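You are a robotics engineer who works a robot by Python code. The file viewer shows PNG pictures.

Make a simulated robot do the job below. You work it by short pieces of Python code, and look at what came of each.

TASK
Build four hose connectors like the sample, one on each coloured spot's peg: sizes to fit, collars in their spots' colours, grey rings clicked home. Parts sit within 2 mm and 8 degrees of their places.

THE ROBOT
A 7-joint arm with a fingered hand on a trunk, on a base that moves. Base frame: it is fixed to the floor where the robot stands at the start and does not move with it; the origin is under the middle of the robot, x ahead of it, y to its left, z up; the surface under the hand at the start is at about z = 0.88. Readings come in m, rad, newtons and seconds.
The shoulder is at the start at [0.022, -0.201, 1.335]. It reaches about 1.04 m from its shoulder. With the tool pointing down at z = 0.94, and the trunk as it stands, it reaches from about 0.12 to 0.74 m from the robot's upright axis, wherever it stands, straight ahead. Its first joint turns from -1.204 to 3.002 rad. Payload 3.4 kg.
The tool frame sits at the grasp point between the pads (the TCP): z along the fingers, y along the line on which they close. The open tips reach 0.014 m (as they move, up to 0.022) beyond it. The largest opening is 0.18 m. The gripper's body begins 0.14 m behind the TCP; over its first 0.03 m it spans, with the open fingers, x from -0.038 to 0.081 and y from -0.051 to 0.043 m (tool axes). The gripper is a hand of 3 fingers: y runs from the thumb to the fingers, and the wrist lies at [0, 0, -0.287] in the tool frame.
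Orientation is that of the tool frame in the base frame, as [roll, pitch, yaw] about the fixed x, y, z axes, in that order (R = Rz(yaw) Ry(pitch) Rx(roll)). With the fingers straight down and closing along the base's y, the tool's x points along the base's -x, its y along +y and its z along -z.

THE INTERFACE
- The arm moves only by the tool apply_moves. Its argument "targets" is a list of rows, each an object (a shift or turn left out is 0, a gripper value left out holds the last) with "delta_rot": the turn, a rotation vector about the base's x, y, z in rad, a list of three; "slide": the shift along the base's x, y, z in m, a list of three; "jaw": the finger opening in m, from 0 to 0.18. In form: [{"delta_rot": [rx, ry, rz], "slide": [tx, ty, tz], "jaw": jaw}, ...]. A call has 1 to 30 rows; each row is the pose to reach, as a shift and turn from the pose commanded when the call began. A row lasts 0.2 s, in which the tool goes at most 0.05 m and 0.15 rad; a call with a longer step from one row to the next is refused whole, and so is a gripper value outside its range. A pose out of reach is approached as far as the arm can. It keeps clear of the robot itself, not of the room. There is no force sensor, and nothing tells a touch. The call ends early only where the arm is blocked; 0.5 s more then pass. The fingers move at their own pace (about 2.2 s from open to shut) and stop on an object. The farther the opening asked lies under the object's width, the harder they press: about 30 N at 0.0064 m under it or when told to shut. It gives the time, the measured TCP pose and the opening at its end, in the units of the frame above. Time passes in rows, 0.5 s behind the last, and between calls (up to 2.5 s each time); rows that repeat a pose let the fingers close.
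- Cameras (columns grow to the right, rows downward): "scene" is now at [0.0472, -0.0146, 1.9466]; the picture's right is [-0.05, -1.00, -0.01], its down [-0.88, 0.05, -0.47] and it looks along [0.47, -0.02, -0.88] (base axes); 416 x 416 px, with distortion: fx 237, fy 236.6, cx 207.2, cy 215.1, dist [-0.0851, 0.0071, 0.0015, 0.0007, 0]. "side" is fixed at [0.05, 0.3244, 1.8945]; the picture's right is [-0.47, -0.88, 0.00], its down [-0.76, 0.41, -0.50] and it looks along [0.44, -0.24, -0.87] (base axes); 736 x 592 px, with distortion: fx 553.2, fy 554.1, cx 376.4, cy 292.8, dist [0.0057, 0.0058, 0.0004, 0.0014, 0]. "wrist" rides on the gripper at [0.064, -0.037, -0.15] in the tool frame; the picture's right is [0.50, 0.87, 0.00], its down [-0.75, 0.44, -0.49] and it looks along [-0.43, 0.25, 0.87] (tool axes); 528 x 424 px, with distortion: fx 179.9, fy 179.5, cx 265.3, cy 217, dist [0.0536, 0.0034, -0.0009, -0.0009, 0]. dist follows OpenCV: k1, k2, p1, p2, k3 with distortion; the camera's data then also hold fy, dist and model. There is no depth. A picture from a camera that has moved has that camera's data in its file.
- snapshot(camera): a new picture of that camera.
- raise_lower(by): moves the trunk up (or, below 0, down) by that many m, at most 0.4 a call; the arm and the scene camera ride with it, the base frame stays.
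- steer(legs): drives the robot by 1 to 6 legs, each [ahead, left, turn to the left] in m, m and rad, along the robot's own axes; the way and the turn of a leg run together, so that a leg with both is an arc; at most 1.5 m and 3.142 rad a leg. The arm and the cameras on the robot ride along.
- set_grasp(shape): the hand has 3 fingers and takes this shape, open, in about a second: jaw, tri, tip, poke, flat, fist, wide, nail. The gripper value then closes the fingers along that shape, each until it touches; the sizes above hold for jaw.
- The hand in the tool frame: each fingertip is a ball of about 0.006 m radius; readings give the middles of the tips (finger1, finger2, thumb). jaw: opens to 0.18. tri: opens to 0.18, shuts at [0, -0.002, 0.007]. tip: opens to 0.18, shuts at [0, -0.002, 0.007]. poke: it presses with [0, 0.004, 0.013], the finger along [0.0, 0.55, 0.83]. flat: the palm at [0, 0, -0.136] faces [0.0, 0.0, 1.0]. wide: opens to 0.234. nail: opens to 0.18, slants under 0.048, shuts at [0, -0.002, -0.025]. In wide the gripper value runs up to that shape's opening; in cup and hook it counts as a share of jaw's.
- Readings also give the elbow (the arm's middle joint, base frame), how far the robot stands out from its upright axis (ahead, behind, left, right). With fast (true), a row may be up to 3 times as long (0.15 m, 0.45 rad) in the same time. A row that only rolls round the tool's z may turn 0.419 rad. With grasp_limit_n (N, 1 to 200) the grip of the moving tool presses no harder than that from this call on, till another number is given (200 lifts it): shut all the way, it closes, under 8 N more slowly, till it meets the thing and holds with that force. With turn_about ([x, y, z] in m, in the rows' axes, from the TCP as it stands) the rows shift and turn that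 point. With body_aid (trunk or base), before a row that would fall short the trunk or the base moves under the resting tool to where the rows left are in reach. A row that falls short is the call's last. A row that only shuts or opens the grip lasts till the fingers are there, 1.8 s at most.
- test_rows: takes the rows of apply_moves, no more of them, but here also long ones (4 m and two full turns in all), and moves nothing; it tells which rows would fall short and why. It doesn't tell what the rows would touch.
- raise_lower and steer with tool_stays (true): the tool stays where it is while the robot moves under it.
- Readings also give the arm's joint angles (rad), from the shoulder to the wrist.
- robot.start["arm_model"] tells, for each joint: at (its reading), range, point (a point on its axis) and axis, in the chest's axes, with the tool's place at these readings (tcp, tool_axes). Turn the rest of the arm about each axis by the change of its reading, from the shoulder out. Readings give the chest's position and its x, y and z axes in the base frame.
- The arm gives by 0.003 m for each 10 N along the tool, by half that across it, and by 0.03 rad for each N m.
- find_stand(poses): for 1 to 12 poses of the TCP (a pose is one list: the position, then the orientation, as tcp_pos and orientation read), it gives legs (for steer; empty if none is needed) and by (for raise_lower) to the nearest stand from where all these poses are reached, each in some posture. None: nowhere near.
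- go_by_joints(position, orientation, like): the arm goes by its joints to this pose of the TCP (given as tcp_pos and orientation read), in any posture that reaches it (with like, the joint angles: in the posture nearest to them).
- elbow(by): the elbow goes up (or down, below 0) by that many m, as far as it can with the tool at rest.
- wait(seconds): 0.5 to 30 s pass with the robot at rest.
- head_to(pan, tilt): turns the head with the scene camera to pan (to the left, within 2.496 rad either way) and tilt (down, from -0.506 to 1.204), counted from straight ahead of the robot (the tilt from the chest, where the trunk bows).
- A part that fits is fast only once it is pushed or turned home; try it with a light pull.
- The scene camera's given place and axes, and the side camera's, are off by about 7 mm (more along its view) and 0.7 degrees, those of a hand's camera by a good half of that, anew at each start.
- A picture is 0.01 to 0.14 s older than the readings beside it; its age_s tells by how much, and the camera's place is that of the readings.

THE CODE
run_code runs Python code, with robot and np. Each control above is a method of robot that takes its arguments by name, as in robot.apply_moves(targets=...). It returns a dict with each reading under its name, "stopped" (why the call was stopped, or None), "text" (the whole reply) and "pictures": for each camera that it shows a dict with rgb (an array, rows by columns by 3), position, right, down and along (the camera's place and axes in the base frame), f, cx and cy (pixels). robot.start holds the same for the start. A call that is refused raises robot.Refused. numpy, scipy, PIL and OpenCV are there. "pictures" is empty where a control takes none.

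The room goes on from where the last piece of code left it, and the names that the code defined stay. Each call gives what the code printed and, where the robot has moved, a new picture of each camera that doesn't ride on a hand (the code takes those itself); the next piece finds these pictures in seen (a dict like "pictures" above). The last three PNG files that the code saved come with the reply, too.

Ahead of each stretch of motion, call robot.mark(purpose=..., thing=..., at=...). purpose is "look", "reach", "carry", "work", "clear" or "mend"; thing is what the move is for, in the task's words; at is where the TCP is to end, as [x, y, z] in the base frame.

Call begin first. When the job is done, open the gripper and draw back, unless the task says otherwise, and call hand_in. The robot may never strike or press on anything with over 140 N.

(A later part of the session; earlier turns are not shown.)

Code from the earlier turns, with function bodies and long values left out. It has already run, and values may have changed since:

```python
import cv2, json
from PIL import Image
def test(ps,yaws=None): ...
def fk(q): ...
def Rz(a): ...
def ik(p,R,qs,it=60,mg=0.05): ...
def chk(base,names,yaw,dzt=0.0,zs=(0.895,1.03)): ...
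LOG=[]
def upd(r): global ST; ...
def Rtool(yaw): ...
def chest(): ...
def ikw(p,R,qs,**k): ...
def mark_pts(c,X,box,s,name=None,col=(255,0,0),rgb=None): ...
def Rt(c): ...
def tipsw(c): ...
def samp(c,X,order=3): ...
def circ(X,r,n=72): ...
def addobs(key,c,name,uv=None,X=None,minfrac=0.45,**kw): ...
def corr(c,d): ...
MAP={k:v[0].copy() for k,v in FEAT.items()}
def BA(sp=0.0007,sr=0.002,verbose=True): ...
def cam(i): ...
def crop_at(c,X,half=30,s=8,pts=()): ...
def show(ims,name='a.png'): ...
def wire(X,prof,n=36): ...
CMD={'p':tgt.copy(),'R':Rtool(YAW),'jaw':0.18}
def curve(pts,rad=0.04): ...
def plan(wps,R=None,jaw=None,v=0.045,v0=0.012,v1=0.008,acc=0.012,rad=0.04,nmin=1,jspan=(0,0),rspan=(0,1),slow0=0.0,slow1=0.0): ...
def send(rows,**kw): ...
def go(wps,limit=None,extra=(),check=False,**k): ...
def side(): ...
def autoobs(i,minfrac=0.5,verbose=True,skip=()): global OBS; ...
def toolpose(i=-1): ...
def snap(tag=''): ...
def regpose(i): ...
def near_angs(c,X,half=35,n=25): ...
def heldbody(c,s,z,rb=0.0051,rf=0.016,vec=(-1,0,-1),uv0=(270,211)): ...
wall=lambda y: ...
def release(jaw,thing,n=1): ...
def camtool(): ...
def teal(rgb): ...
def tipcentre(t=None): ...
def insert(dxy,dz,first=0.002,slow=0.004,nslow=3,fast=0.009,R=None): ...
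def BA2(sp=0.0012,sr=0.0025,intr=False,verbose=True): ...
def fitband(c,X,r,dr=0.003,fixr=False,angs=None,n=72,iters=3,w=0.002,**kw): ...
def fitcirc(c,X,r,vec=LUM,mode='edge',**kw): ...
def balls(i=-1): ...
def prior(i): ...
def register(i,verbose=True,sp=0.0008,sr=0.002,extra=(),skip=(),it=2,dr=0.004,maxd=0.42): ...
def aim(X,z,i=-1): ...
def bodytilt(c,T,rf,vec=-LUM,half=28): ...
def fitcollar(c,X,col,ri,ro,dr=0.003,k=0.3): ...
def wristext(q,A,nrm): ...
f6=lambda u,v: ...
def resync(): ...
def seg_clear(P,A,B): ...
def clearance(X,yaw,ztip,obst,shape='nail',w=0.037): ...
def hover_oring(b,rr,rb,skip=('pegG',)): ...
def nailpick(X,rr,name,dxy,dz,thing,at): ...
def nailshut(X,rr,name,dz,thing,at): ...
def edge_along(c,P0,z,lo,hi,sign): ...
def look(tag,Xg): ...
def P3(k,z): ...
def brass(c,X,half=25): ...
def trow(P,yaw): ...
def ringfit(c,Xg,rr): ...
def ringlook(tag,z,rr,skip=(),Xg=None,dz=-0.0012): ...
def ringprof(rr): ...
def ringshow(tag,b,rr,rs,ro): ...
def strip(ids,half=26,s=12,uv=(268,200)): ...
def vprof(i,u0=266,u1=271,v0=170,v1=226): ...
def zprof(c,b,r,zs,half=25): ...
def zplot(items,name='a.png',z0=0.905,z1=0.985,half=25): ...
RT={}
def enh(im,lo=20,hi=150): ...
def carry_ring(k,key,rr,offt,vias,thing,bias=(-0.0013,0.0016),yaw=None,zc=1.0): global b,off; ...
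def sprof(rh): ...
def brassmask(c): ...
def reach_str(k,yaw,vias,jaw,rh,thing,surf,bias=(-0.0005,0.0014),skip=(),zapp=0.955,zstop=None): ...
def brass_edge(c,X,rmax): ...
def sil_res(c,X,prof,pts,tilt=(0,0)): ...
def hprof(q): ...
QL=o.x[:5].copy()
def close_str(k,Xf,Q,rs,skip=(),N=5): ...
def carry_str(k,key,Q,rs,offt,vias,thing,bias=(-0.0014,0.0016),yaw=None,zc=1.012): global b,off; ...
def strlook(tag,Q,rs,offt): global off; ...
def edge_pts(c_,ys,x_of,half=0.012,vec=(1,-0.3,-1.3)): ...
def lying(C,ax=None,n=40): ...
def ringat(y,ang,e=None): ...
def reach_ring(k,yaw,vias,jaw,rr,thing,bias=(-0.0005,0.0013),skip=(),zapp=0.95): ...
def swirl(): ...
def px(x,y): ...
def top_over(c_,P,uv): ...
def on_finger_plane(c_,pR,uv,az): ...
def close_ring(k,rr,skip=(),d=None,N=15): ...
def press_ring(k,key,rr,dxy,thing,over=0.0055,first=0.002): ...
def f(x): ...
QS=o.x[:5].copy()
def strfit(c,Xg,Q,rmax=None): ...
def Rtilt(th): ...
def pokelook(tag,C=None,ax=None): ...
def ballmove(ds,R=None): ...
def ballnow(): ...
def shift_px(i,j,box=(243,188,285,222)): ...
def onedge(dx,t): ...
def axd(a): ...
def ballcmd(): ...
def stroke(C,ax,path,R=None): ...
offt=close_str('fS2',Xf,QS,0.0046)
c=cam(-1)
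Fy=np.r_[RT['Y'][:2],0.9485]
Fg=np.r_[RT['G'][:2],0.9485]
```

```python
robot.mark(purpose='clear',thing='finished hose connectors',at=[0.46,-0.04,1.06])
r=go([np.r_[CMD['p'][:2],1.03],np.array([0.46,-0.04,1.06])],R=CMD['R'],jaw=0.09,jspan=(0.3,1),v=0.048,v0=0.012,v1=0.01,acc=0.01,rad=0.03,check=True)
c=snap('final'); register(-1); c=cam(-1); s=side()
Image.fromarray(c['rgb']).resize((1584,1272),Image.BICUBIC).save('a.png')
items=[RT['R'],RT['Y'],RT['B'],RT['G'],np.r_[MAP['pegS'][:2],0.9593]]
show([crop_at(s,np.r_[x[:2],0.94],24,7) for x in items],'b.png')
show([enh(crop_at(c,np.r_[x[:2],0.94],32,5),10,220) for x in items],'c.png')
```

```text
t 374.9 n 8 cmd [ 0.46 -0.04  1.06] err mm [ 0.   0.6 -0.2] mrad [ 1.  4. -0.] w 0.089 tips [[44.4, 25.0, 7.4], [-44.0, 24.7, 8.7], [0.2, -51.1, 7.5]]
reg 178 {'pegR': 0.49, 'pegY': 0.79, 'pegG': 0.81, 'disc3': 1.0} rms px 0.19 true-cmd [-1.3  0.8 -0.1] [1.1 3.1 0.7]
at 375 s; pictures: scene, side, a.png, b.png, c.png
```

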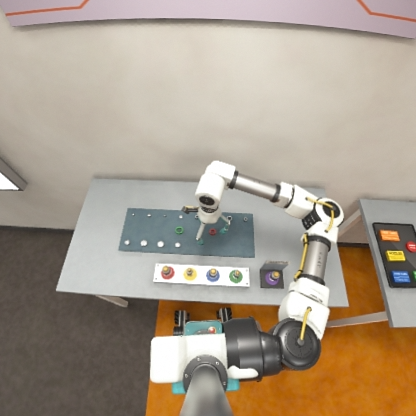

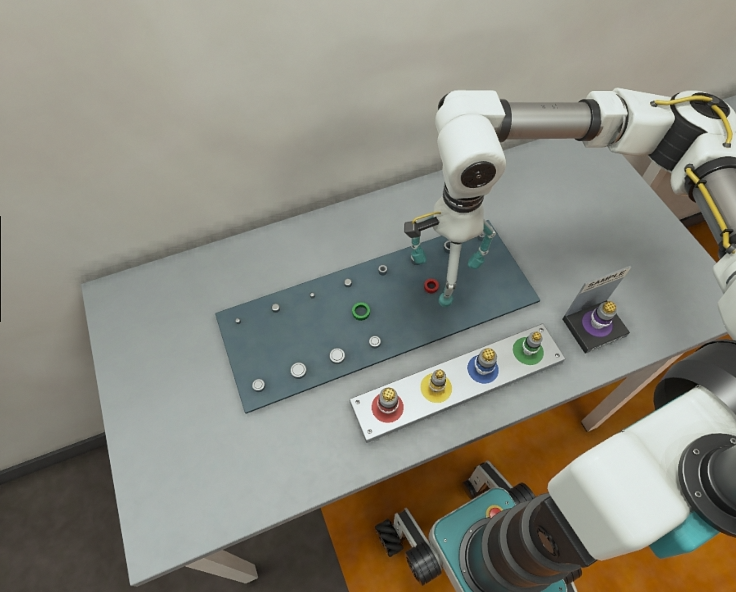

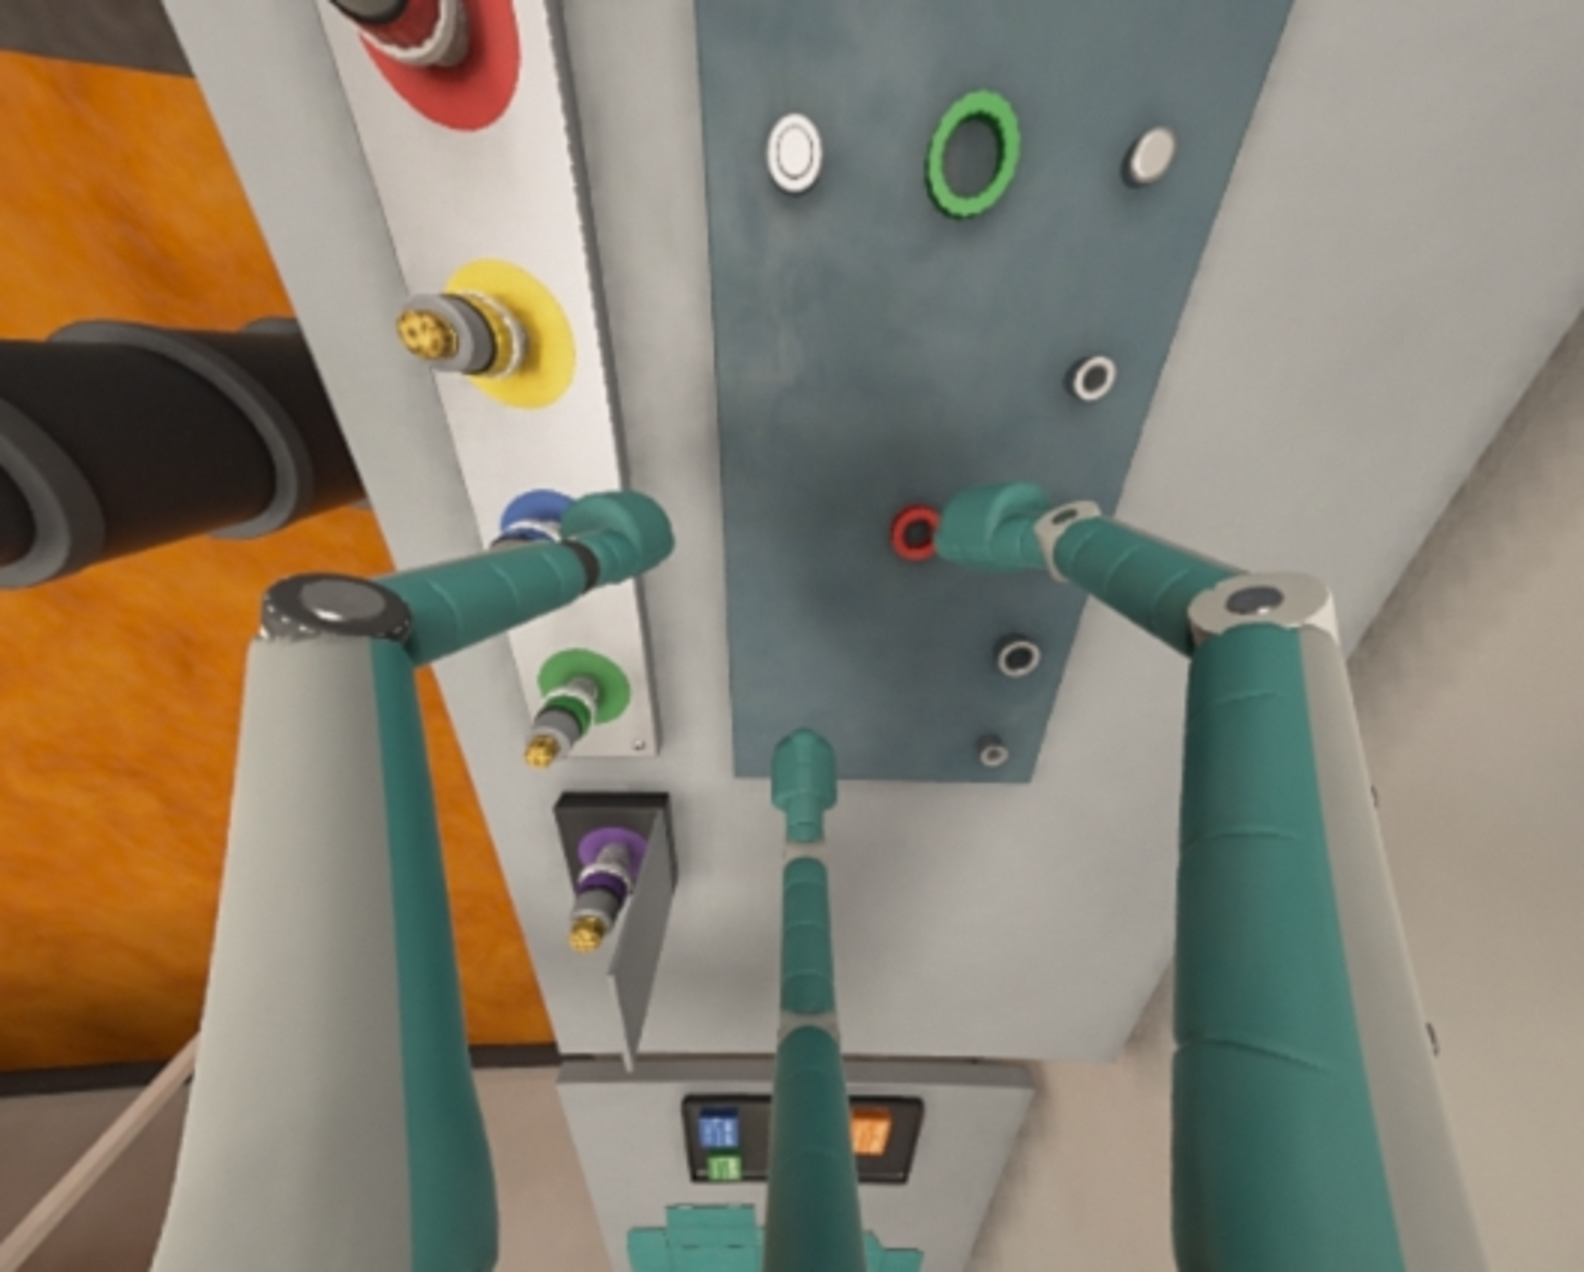

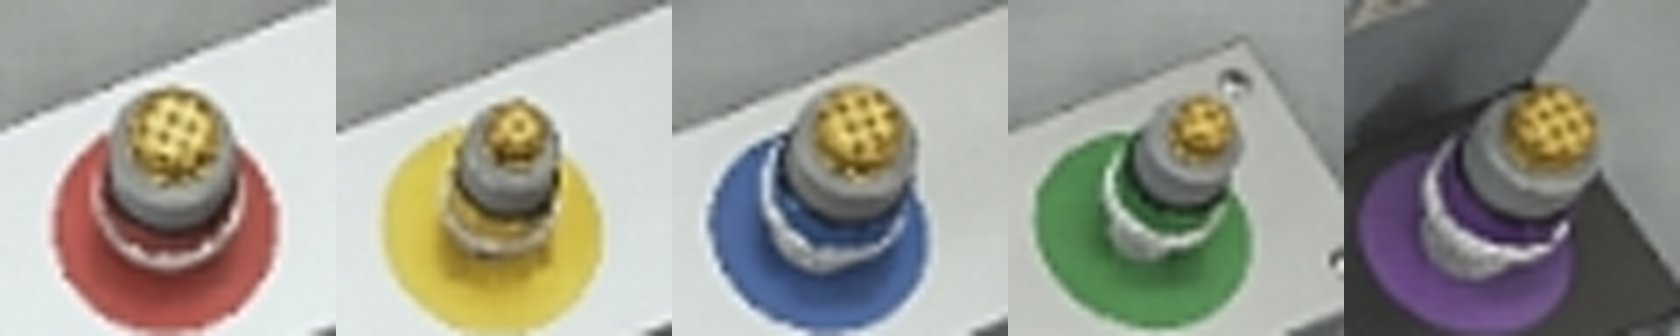

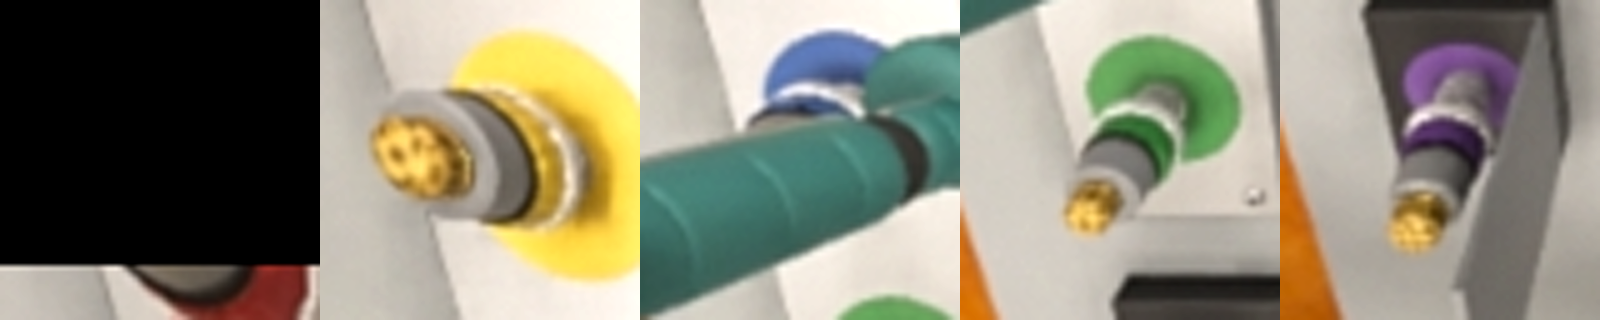

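```python
s0=robot.start['pictures']['side']['rgb']; s1=robot.snapshot(camera='side')['pictures']['side']['rgb']
A=np.vstack([cv2.resize(x[170:470,190:700],None,fx=2.4,fy=2.4,interpolation=cv2.INTER_CUBIC) for x in (s0,s1)])
Image.fromarray(A).save('a.png')
S_=np.r_[MAP['pegS'][:2],0.9593]
def ww_(x,Q,rr): 
    F=np.r_[x[:2],0.9485]
    return [np.vstack(wire(F,hprof(Q)[0:3:2])),np.vstack(wire(x,[(-0.0018,rr),(-0.0155,rr)]))]
lst=[(RT['R'],QL,0.0162),(RT['Y'],QS,0.0128),(RT['B'],QL,0.0162),(RT['G'],QS,0.0128),(S_,QL,0.0162)]
s=side()
show([crop_at(s,np.r_[x[:2],0.95],17,10,ww_(x,Q,rr)) for x,Q,rr in lst],'b.png')
# side-on wrist views of red, blue, green from the last picture over yellow, and of the sample
c7=cam(177); c8=cam(178)
show([enh(crop_at(c7,np.r_[RT['R'][:2],0.925],40,5,ww_(*lst[0])),10,220),enh(crop_at(c8,np.r_[RT['Y'][:2],0.95],25,8,ww_(*lst[1])),10,220),enh(crop_at(c8,np.r_[RT['G'][:2],0.95],20,10,ww_(*lst[3])),10,220),enh(crop_at(c8,np.r_[S_[:2],0.95],20,10,ww_(*lst[4])),10,220)],'c.png')
for k in 'RYBG': print(k,'ring axis - peg mm',((RT[k][:2]-MAP['peg'+k][:2])*1000).round(1))
```

```text
R ring axis - peg mm [ 0.1 -0.4]
Y ring axis - peg mm [-0.4 -0.6]
B ring axis - peg mm [ 0.  -0.6]
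G ring axis - peg mm [-0.2 -0.2]
at 375 s; pictures: a.png, b.png, c.png
```

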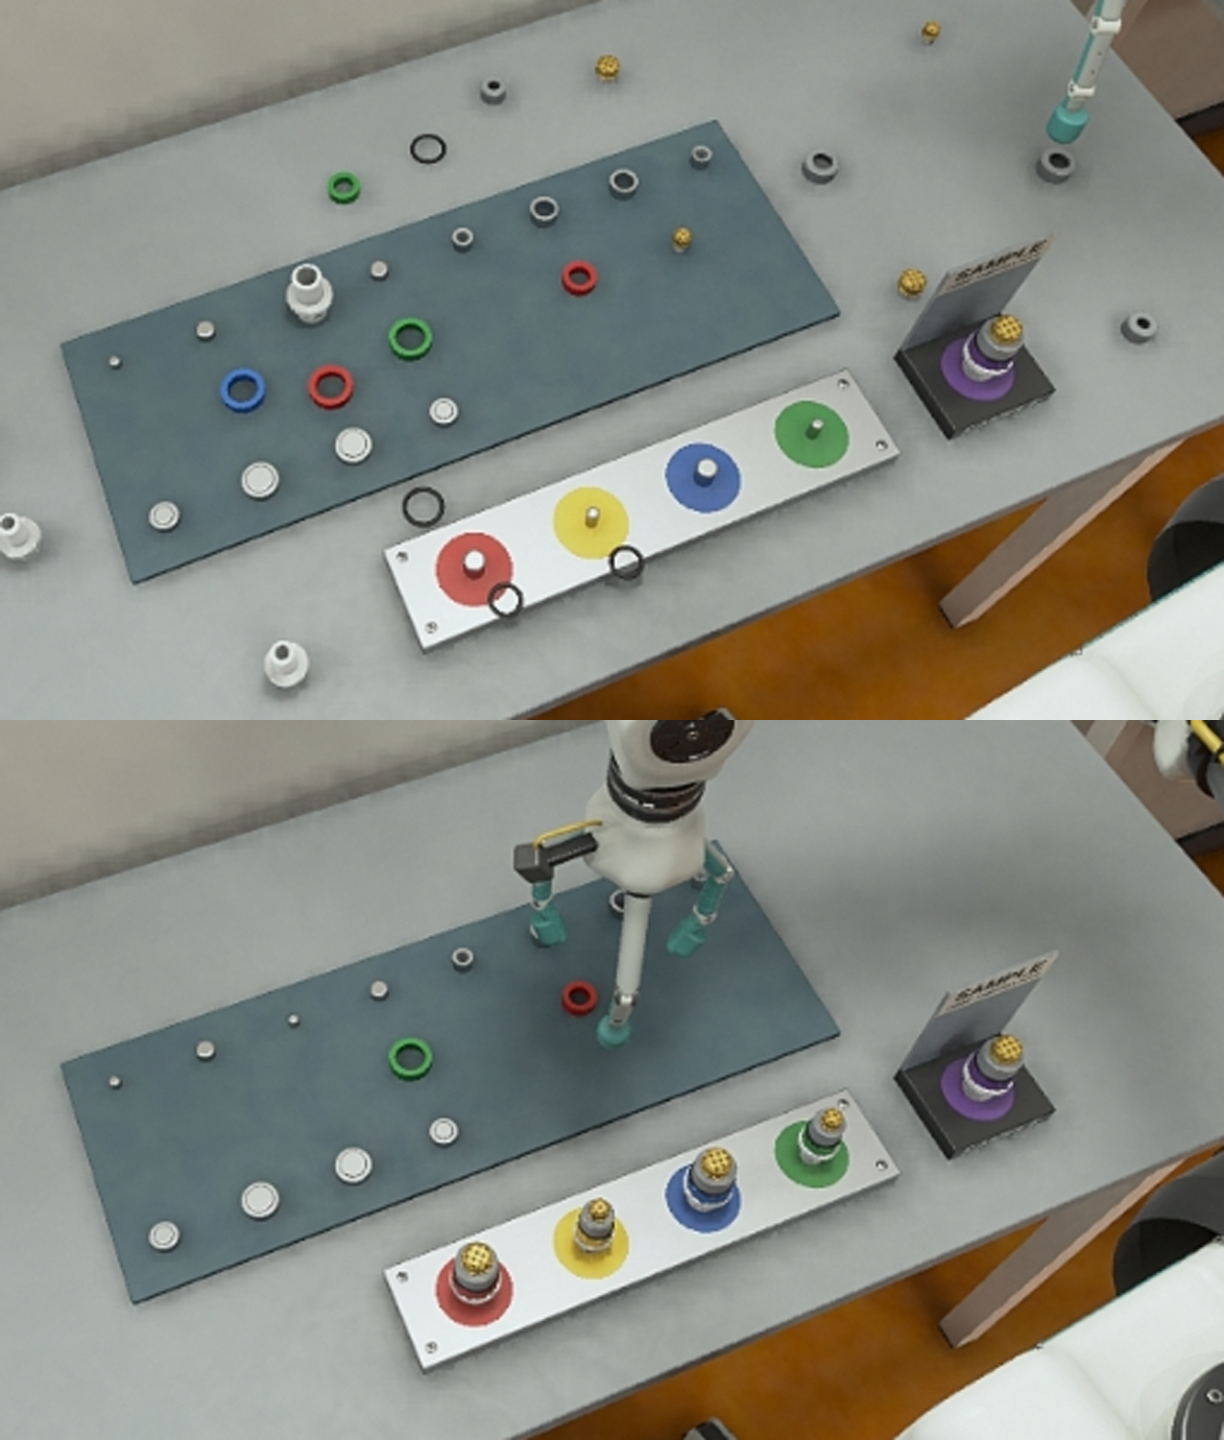

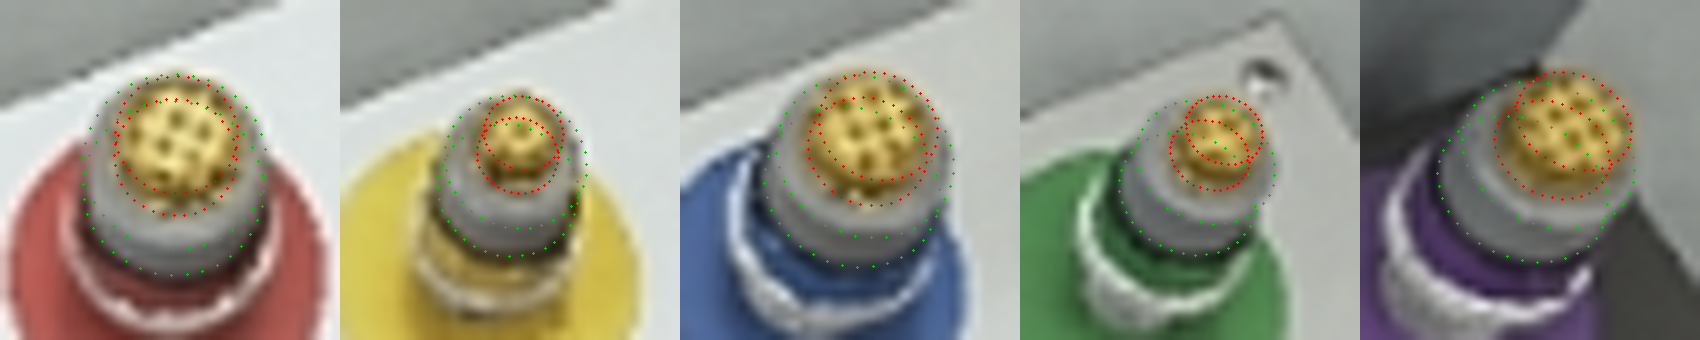

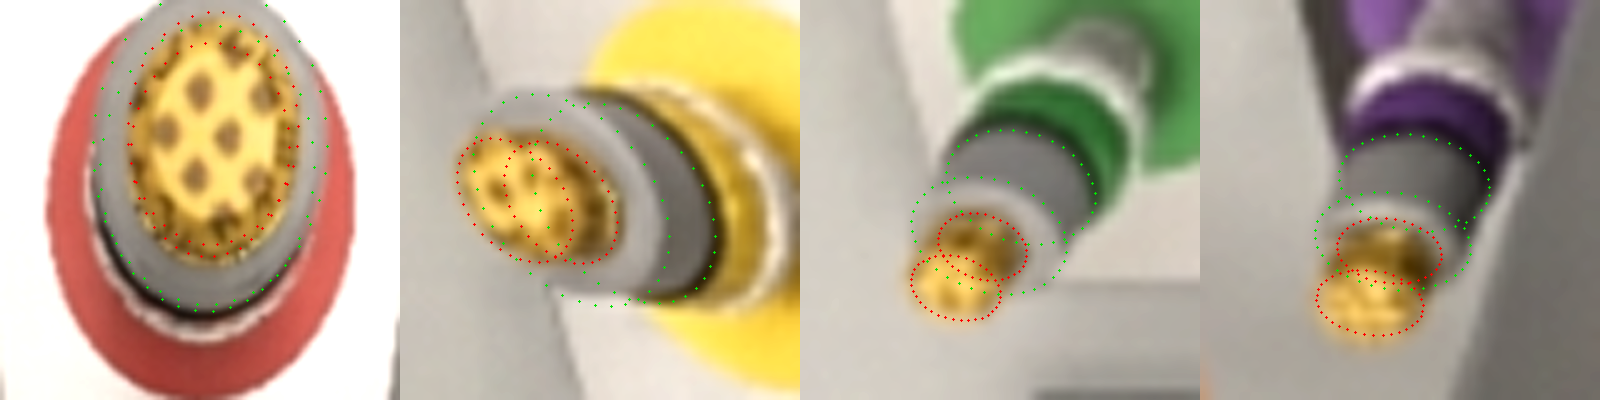

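```python
cr=lambda x:cv2.resize(x[255:360,550:650],None,fx=5,fy=5,interpolation=cv2.INTER_CUBIC)
a0,a1=cr(s0),cr(s1)
d=np.clip(np.abs(a0.astype(float)*a1.mean()/a0.mean()-a1)*4,0,255).astype(np.uint8)
Image.fromarray(np.hstack([a0,a1,d])).save('a.png')
g=lambda x,y0,y1,x0,x1:cv2.cvtColor(x[y0:y1,x0:x1],cv2.COLOR_RGB2GRAY).astype(np.float32)
for nm,bx in {'card':(262,295,578,636),'sample':(297,345,575,625),'green collar':(299,323,349,373),'red collar':(276,296,421,441)}.items():
    w=np.eye(2,3,dtype=np.float32); cc,w=cv2.findTransformECC(g(s0,*bx),g(s1,*bx),w,cv2.MOTION_TRANSLATION); print(nm,round(cc,3),w[:,2].round(2),'px')
```

```text
card 0.905 [-1.5   1.59] px
sample 0.995 [0.06 0.02] px
green collar 0.997 [-0.02 -0.01] px
red collar 0.823 [-0.06  0.4 ] px
at 375 s; pictures: a.png
```

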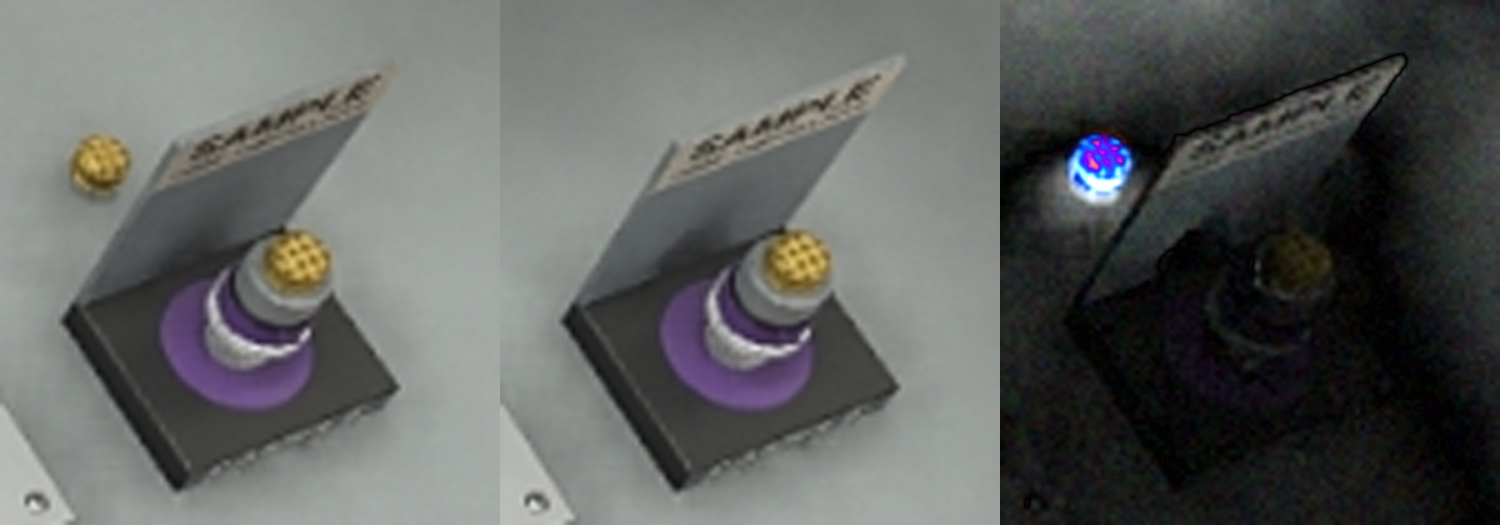

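Request:
hand_in()

```text
Handed in.
```

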